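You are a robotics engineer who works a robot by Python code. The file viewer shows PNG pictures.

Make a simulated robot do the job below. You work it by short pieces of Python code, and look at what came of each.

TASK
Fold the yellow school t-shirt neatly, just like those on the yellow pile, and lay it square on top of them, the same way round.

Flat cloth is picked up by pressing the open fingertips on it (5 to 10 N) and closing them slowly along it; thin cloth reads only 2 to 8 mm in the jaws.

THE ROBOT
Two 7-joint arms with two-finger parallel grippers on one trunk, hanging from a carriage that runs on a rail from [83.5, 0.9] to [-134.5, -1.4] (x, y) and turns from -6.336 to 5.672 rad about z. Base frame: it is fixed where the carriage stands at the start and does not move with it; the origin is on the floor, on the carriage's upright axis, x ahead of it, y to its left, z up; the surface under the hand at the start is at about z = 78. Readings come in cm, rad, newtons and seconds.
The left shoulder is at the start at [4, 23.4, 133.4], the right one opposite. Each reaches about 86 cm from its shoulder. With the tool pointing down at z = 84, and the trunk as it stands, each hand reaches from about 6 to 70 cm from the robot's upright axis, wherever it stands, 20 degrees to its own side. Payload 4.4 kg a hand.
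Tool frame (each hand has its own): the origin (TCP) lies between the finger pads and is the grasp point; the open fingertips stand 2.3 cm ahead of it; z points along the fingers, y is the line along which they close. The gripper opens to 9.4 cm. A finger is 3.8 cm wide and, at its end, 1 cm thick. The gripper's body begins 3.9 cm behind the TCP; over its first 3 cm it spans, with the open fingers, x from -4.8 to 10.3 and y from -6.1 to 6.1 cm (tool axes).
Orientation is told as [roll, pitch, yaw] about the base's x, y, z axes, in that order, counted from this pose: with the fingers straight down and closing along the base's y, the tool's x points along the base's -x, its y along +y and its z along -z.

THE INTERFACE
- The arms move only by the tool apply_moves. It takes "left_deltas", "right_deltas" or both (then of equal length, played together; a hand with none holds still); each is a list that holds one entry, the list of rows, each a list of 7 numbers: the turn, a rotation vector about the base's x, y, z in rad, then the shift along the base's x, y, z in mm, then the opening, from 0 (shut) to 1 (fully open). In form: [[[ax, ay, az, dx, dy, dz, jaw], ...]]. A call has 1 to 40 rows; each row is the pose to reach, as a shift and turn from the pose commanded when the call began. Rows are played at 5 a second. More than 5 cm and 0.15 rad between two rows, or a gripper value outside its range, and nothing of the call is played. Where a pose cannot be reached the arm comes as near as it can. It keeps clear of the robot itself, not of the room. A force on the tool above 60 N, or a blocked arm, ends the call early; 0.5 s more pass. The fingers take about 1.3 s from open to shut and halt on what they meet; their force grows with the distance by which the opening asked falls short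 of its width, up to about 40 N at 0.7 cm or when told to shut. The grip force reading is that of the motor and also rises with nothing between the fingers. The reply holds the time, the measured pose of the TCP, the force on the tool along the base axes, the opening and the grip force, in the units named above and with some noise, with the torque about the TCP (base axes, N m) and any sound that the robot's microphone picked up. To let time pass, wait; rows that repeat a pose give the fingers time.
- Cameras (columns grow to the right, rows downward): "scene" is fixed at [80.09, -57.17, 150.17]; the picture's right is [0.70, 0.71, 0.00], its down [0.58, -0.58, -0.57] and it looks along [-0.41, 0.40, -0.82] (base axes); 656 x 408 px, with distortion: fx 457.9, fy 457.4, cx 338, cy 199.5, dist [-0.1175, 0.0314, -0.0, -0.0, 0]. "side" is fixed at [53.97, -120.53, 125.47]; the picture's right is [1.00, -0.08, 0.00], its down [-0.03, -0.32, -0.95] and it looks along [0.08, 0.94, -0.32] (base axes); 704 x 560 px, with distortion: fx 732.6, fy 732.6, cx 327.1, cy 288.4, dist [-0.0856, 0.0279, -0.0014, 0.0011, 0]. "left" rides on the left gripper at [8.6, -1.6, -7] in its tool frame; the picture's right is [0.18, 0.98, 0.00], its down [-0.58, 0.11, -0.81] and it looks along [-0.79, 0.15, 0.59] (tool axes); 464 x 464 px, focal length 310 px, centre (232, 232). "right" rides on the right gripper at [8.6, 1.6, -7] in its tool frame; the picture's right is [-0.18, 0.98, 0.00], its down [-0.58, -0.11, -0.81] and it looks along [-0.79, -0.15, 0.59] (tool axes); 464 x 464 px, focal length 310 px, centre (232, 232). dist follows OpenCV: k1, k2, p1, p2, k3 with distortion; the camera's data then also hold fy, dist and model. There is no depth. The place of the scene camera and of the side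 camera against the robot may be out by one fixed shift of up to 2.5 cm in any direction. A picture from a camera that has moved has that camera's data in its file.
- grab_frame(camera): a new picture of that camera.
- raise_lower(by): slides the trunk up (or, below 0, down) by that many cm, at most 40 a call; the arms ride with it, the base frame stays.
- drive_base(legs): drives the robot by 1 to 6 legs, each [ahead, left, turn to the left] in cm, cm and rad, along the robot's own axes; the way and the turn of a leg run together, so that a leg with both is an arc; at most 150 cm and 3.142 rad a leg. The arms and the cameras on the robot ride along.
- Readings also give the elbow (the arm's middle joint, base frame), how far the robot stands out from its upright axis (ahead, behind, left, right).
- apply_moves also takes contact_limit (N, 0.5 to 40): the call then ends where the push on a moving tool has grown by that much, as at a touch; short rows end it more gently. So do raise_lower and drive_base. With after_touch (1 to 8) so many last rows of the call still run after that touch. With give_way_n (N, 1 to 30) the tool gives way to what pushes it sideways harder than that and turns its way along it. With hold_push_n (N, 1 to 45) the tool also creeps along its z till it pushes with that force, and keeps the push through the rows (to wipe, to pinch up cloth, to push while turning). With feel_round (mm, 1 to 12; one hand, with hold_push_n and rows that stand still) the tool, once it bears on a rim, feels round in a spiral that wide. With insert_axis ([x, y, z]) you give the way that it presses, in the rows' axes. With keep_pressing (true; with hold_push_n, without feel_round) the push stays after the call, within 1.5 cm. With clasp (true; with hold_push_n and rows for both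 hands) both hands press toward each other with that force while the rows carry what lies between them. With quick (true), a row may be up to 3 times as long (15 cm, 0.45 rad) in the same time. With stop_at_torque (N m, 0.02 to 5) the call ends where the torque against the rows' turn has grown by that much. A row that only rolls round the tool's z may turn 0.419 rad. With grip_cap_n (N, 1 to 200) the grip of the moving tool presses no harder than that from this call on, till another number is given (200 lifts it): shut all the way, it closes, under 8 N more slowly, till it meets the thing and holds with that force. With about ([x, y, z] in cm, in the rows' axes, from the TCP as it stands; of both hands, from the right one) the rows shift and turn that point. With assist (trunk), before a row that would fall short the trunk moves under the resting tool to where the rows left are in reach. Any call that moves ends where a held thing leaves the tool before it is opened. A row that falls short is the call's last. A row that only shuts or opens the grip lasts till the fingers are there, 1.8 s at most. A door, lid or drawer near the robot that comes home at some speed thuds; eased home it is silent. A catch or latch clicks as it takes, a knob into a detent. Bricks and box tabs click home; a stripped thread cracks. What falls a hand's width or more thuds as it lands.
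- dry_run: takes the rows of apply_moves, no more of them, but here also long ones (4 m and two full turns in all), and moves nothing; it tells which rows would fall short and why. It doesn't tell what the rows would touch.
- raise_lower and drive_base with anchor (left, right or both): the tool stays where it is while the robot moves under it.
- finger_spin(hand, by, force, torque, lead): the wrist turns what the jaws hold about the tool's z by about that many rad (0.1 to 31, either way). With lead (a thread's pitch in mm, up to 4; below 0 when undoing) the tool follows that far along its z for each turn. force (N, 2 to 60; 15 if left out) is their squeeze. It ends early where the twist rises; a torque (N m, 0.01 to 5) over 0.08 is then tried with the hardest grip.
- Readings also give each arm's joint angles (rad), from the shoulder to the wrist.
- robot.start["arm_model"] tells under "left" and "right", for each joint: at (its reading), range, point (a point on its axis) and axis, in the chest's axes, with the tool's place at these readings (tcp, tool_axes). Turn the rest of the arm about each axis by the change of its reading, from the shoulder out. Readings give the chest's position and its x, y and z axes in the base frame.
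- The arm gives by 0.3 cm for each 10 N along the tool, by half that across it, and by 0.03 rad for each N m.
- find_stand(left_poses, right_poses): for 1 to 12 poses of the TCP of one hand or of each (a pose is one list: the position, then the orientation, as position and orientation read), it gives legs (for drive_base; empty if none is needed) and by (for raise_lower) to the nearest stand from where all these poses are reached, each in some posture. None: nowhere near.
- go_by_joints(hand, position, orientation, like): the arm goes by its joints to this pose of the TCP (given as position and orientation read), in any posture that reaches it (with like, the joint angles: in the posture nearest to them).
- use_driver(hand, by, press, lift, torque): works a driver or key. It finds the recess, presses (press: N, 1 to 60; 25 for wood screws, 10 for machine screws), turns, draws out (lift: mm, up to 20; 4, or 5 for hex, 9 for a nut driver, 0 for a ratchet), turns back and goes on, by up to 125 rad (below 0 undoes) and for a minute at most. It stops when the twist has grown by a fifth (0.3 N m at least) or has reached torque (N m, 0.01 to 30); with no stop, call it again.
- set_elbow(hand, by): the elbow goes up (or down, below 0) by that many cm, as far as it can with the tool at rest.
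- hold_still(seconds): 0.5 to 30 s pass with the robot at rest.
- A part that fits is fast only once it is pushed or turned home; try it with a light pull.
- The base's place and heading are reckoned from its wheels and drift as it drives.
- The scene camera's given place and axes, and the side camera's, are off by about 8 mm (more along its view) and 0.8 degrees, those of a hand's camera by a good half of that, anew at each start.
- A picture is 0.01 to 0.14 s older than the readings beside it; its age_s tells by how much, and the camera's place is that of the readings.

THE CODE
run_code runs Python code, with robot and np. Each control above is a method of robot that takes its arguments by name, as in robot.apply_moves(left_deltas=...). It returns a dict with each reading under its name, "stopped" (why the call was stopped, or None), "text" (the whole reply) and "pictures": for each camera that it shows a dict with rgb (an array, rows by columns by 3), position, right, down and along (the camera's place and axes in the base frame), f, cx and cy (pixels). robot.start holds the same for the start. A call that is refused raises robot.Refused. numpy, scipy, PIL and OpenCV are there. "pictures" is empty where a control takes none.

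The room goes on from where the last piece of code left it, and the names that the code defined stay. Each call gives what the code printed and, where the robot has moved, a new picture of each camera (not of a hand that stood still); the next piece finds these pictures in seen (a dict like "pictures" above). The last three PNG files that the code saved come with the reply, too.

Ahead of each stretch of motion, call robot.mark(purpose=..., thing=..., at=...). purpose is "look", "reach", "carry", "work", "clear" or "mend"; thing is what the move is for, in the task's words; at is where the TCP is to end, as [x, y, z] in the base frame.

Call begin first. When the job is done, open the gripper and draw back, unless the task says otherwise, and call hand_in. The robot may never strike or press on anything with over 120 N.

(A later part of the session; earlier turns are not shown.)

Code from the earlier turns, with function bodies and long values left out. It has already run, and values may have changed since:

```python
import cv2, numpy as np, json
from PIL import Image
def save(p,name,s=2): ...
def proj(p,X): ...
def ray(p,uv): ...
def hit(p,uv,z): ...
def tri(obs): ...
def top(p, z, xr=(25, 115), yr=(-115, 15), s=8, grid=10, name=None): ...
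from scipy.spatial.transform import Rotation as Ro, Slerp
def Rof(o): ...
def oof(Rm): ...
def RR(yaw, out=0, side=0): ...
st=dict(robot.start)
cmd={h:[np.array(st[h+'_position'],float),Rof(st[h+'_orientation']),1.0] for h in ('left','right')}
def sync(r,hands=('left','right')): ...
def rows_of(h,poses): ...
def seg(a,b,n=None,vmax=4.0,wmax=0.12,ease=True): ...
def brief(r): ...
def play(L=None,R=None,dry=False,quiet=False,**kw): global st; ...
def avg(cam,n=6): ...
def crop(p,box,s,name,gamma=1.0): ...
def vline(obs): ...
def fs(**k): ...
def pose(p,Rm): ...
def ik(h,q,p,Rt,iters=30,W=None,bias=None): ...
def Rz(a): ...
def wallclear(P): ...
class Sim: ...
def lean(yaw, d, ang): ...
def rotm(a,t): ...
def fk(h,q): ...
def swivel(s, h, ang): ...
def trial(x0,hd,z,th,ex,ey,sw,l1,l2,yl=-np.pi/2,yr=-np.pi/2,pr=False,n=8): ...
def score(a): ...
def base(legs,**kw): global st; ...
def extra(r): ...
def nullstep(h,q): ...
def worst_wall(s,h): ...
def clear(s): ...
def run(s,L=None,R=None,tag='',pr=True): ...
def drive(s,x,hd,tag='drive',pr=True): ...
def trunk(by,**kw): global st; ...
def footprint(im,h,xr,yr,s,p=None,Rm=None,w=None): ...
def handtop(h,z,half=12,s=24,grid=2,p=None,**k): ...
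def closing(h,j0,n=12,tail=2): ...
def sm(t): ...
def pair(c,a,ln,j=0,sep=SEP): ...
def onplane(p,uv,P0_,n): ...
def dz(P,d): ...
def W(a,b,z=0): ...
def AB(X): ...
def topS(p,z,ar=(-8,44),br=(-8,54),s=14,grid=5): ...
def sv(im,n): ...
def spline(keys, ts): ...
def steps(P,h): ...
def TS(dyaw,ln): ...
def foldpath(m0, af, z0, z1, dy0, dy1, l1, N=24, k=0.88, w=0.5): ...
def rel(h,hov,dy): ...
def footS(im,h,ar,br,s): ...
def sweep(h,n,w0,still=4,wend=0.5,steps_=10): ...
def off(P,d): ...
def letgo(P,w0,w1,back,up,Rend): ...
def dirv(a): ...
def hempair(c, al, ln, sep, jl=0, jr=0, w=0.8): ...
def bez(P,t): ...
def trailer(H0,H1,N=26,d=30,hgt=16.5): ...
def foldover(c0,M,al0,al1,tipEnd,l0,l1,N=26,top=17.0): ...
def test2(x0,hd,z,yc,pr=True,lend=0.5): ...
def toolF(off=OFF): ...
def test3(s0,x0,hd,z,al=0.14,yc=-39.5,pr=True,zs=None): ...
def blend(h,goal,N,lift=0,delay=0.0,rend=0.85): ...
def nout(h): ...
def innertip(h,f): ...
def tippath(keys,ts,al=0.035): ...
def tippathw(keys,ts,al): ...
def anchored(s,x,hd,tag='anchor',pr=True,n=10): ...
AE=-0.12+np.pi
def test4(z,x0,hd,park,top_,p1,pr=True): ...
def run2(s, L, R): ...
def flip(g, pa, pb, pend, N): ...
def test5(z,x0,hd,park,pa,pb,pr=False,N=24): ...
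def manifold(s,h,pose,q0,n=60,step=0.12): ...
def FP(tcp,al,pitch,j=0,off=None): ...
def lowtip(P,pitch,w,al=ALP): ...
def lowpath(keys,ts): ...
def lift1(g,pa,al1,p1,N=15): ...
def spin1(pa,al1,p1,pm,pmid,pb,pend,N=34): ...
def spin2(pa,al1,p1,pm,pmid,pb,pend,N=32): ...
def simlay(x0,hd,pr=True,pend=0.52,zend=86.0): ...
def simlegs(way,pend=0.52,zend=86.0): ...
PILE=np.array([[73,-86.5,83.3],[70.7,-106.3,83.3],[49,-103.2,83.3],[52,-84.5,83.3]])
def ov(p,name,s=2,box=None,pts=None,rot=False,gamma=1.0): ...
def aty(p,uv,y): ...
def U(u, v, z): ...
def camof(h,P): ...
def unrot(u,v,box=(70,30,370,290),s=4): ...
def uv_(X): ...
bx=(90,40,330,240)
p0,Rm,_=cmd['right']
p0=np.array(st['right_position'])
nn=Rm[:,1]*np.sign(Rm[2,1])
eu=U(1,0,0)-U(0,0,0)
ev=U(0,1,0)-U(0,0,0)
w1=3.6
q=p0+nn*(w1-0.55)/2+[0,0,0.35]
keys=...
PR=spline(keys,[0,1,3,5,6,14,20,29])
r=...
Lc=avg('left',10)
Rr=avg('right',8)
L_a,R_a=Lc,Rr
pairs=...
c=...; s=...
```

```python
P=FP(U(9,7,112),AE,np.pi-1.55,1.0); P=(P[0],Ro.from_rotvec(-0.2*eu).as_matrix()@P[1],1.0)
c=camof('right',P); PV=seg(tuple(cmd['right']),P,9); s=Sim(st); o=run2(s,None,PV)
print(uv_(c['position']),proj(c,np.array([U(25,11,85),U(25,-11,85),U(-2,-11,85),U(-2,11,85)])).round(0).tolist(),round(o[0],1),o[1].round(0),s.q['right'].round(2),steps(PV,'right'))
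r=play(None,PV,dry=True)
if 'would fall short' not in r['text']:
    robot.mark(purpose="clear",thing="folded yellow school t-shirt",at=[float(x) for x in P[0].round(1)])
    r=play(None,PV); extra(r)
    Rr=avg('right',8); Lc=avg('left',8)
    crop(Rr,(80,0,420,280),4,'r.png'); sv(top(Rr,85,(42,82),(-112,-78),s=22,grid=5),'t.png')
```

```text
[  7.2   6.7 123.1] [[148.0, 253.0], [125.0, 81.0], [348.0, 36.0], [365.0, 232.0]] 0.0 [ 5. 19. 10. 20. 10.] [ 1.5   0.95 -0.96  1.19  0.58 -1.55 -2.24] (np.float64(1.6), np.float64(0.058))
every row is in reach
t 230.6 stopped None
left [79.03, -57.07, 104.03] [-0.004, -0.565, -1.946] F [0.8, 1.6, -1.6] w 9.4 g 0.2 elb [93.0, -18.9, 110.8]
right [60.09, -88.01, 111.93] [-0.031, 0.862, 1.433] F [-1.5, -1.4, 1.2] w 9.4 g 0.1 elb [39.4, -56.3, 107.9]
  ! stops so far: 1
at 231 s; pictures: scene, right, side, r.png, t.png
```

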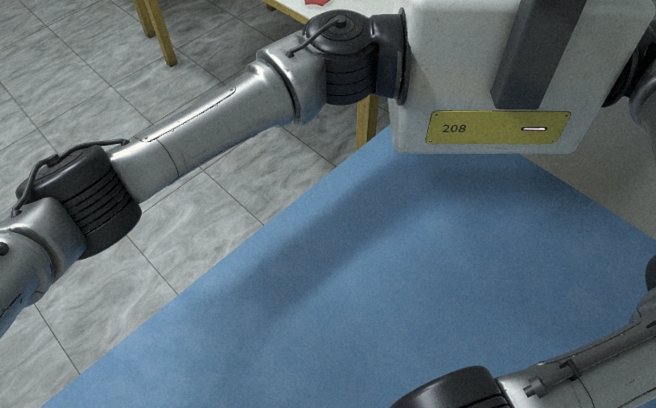

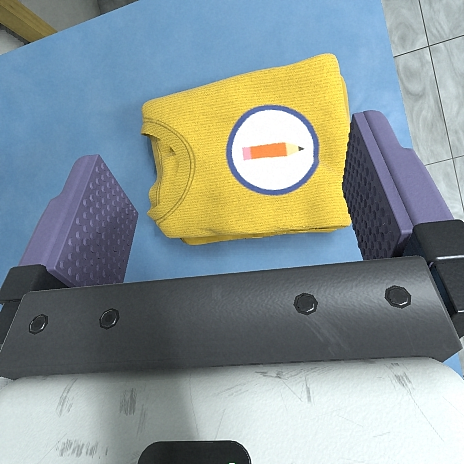

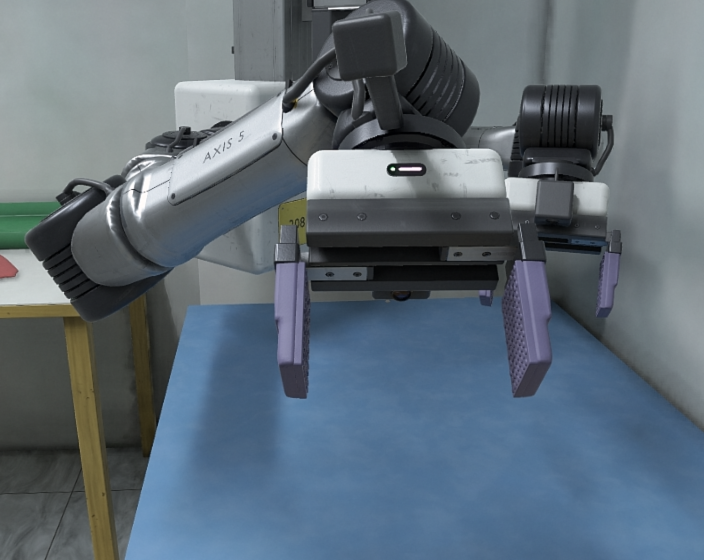

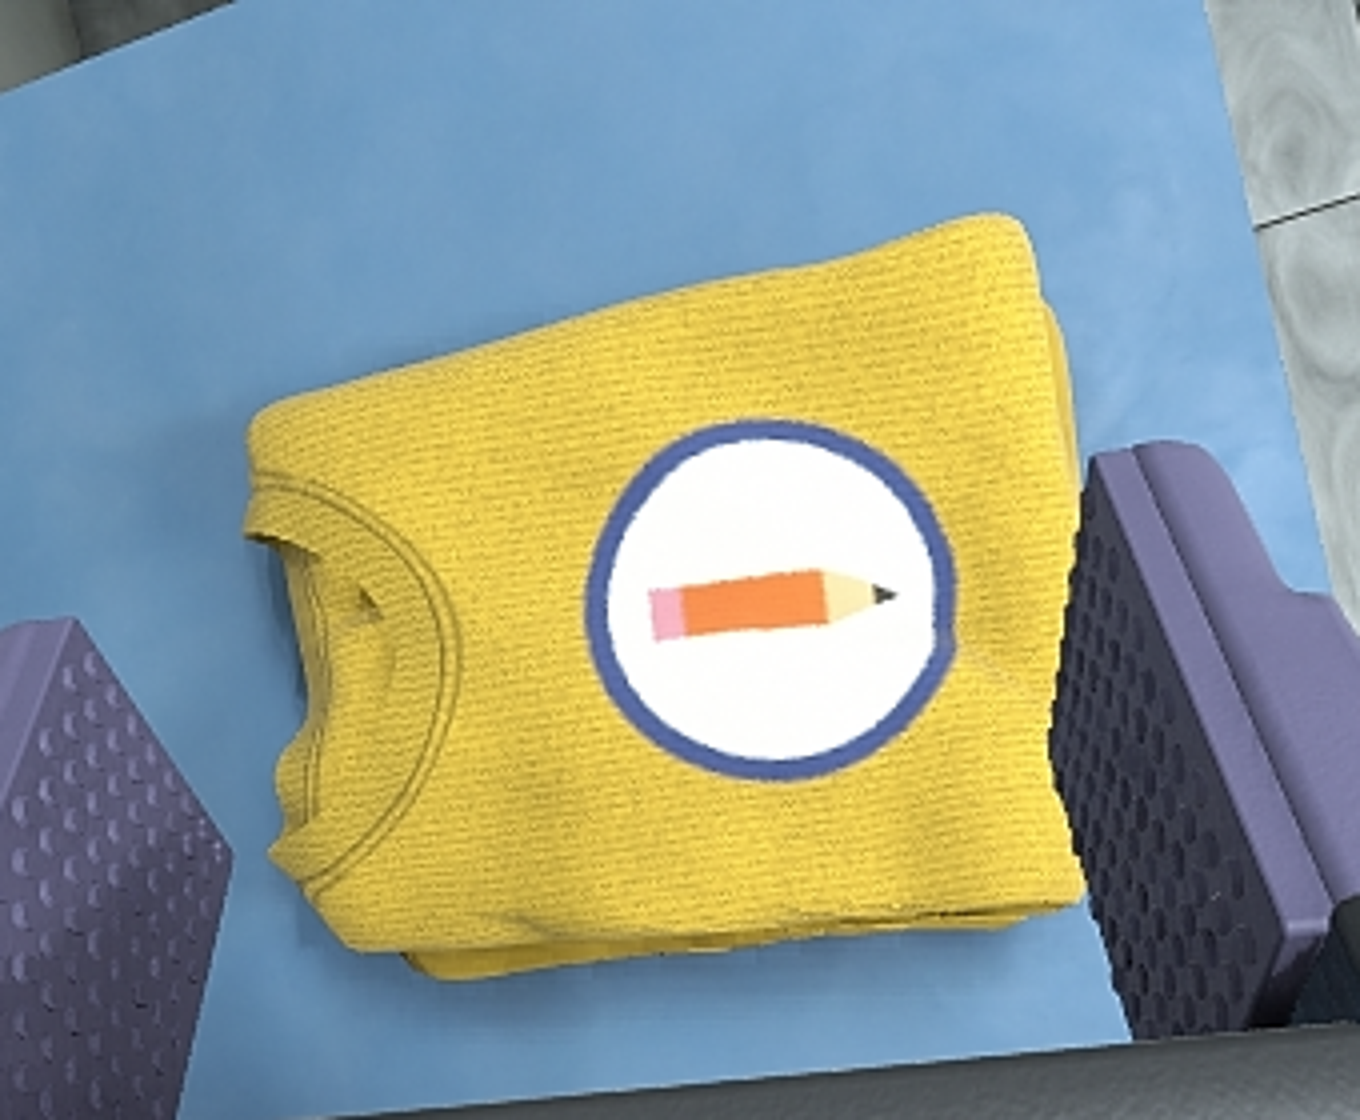

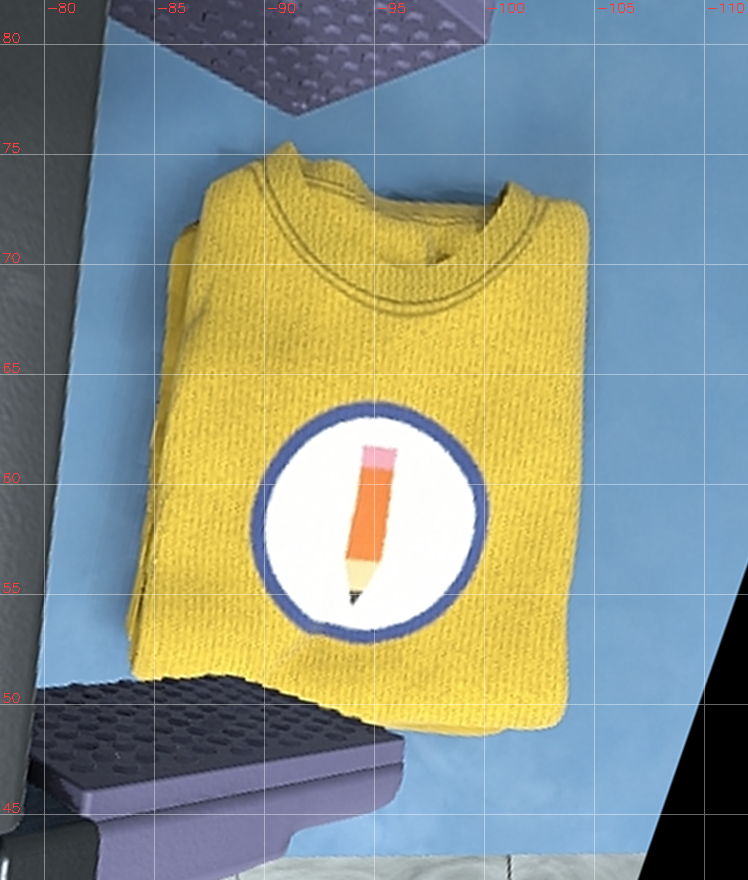

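```python
xr=(46,78); yr=(-107,-81); s_=10
zs=np.arange(82,90.01,0.2); sc=[]
def nrm(im):
    g=im.astype(np.float32).mean(2); g=cv2.GaussianBlur(g,(0,0),1.0); return g-cv2.GaussianBlur(g,(0,0),5)
for z in zs:
    a=nrm(top(R_a,z,xr,yr,s_,0)); b=nrm(top(Rr,z,xr,yr,s_,0)); G=lambda x:cv2.GaussianBlur(x,(0,0),9)
    sc.append(G(a*b)/np.sqrt(G(a*a)*G(b*b)+1e-3))
sc=np.array(sc); H=zs[sc.argmax(0)]; Q=sc.max(0)
print('     '+' '.join(f'{y:5d}' for y in range(-86,-103,-2)))
for x in range(73,49,-2):
    print(x,'  ',' '.join((f'{H[int((xr[1]-x)*s_),int((yr[1]-y)*s_)]:5.1f}' if Q[int((xr[1]-x)*s_),int((yr[1]-y)*s_)]>0.5 else '    .') for y in range(-86,-103,-2)))
c4=lambda u,v:(80+u/4-0.5,v/4-0.5)
for k,(a,b) in {'far fold corner':((890,417),(1000,222)),'far shoulder':((345,440),(255,425)),'near fold corner':((1155,660),(1083,895)),'ring far/top':((705,447),(640,480))}.items():
    X,e=tri([(Lc,unrot(*a,bx,5)),(Rr,c4(*b))]); print(k,uv_(X),np.round(e,2))
for k,b,z in (('near shoulder',(352,948),84.4),('near fold',(1085,900),85.5),('far fold',(1020,220),86),('far shoulder',(252,415),85),('pencil tip',(895,595),86.2),('pencil end',(652,615),87),('pile corner',(435,978),83)): print(k,uv_(hit(Rr,c4(*b),z)))
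crop(Lc,(90,45,270,170),7,'l.png',0.8); sv(np.ascontiguousarray(np.rot90(np.array(Image.open('l.png')),2)),'l.png')
```

```text
-86   -88   -90   -92   -94   -96   -98  -100  -102
73     83.0  82.8  86.2  86.4     .     .     .  85.6  85.0
71     82.0  83.6  86.4  86.8  86.6  86.2     .  86.2     .
69     84.6  86.6  86.8  87.2  87.4     .  87.0     .     .
67     86.2  86.8  86.8  87.4  87.4  87.2  87.0     .     .
65     84.0  86.6  86.8  87.6  87.4  87.0     .     .     .
63     86.6  86.6  87.4  87.6  87.4  86.8  86.4     .     .
61     86.8  86.6  87.4  87.6  87.2  86.4  86.4     .     .
59     86.8  86.2  86.0  86.8  86.0  85.2     .     .     .
57     86.6  86.2  86.4  86.4  86.0     .     .     .     .
55        .  86.6  86.6  86.4  85.6     .     .     .     .
53        .     .  86.6  86.0  85.4     .     .     .     .
51        .     .     .     .     .     .     .     .     .
far fold corner [ 0.9 -8.8 86.7] [0.1 0.1]
far shoulder [23.2 -7.6 84.8] [0.23 0.23]
near fold corner [-0.1  9.8 85.8] [0.13 0.13]
ring far/top [10.7 -3.2 87. ] [0.59 0.59]
near shoulder [22.7  9.1 84.4]
near fold [-0.1  9.9 85.5]
far fold [ 0.2 -9.  86. ]
far shoulder [23.4 -8.  85. ]
pencil tip [ 4.5  0.6 86.2]
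pencil end [11.3  0.3 87. ]
pile corner [20.4 10.5 83. ]
at 231 s; pictures: l.png
```

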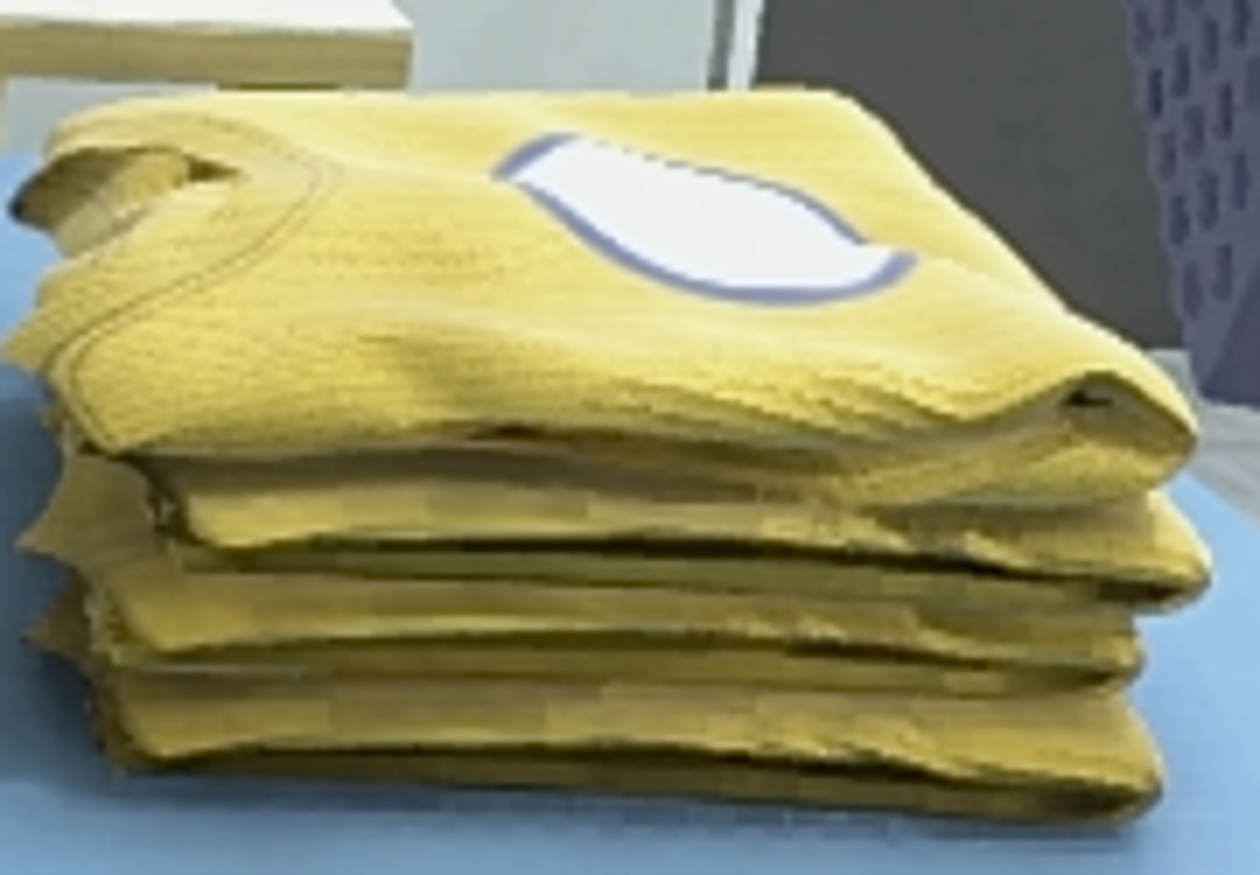

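Request:
hand_in()

```text
Handed in.
```

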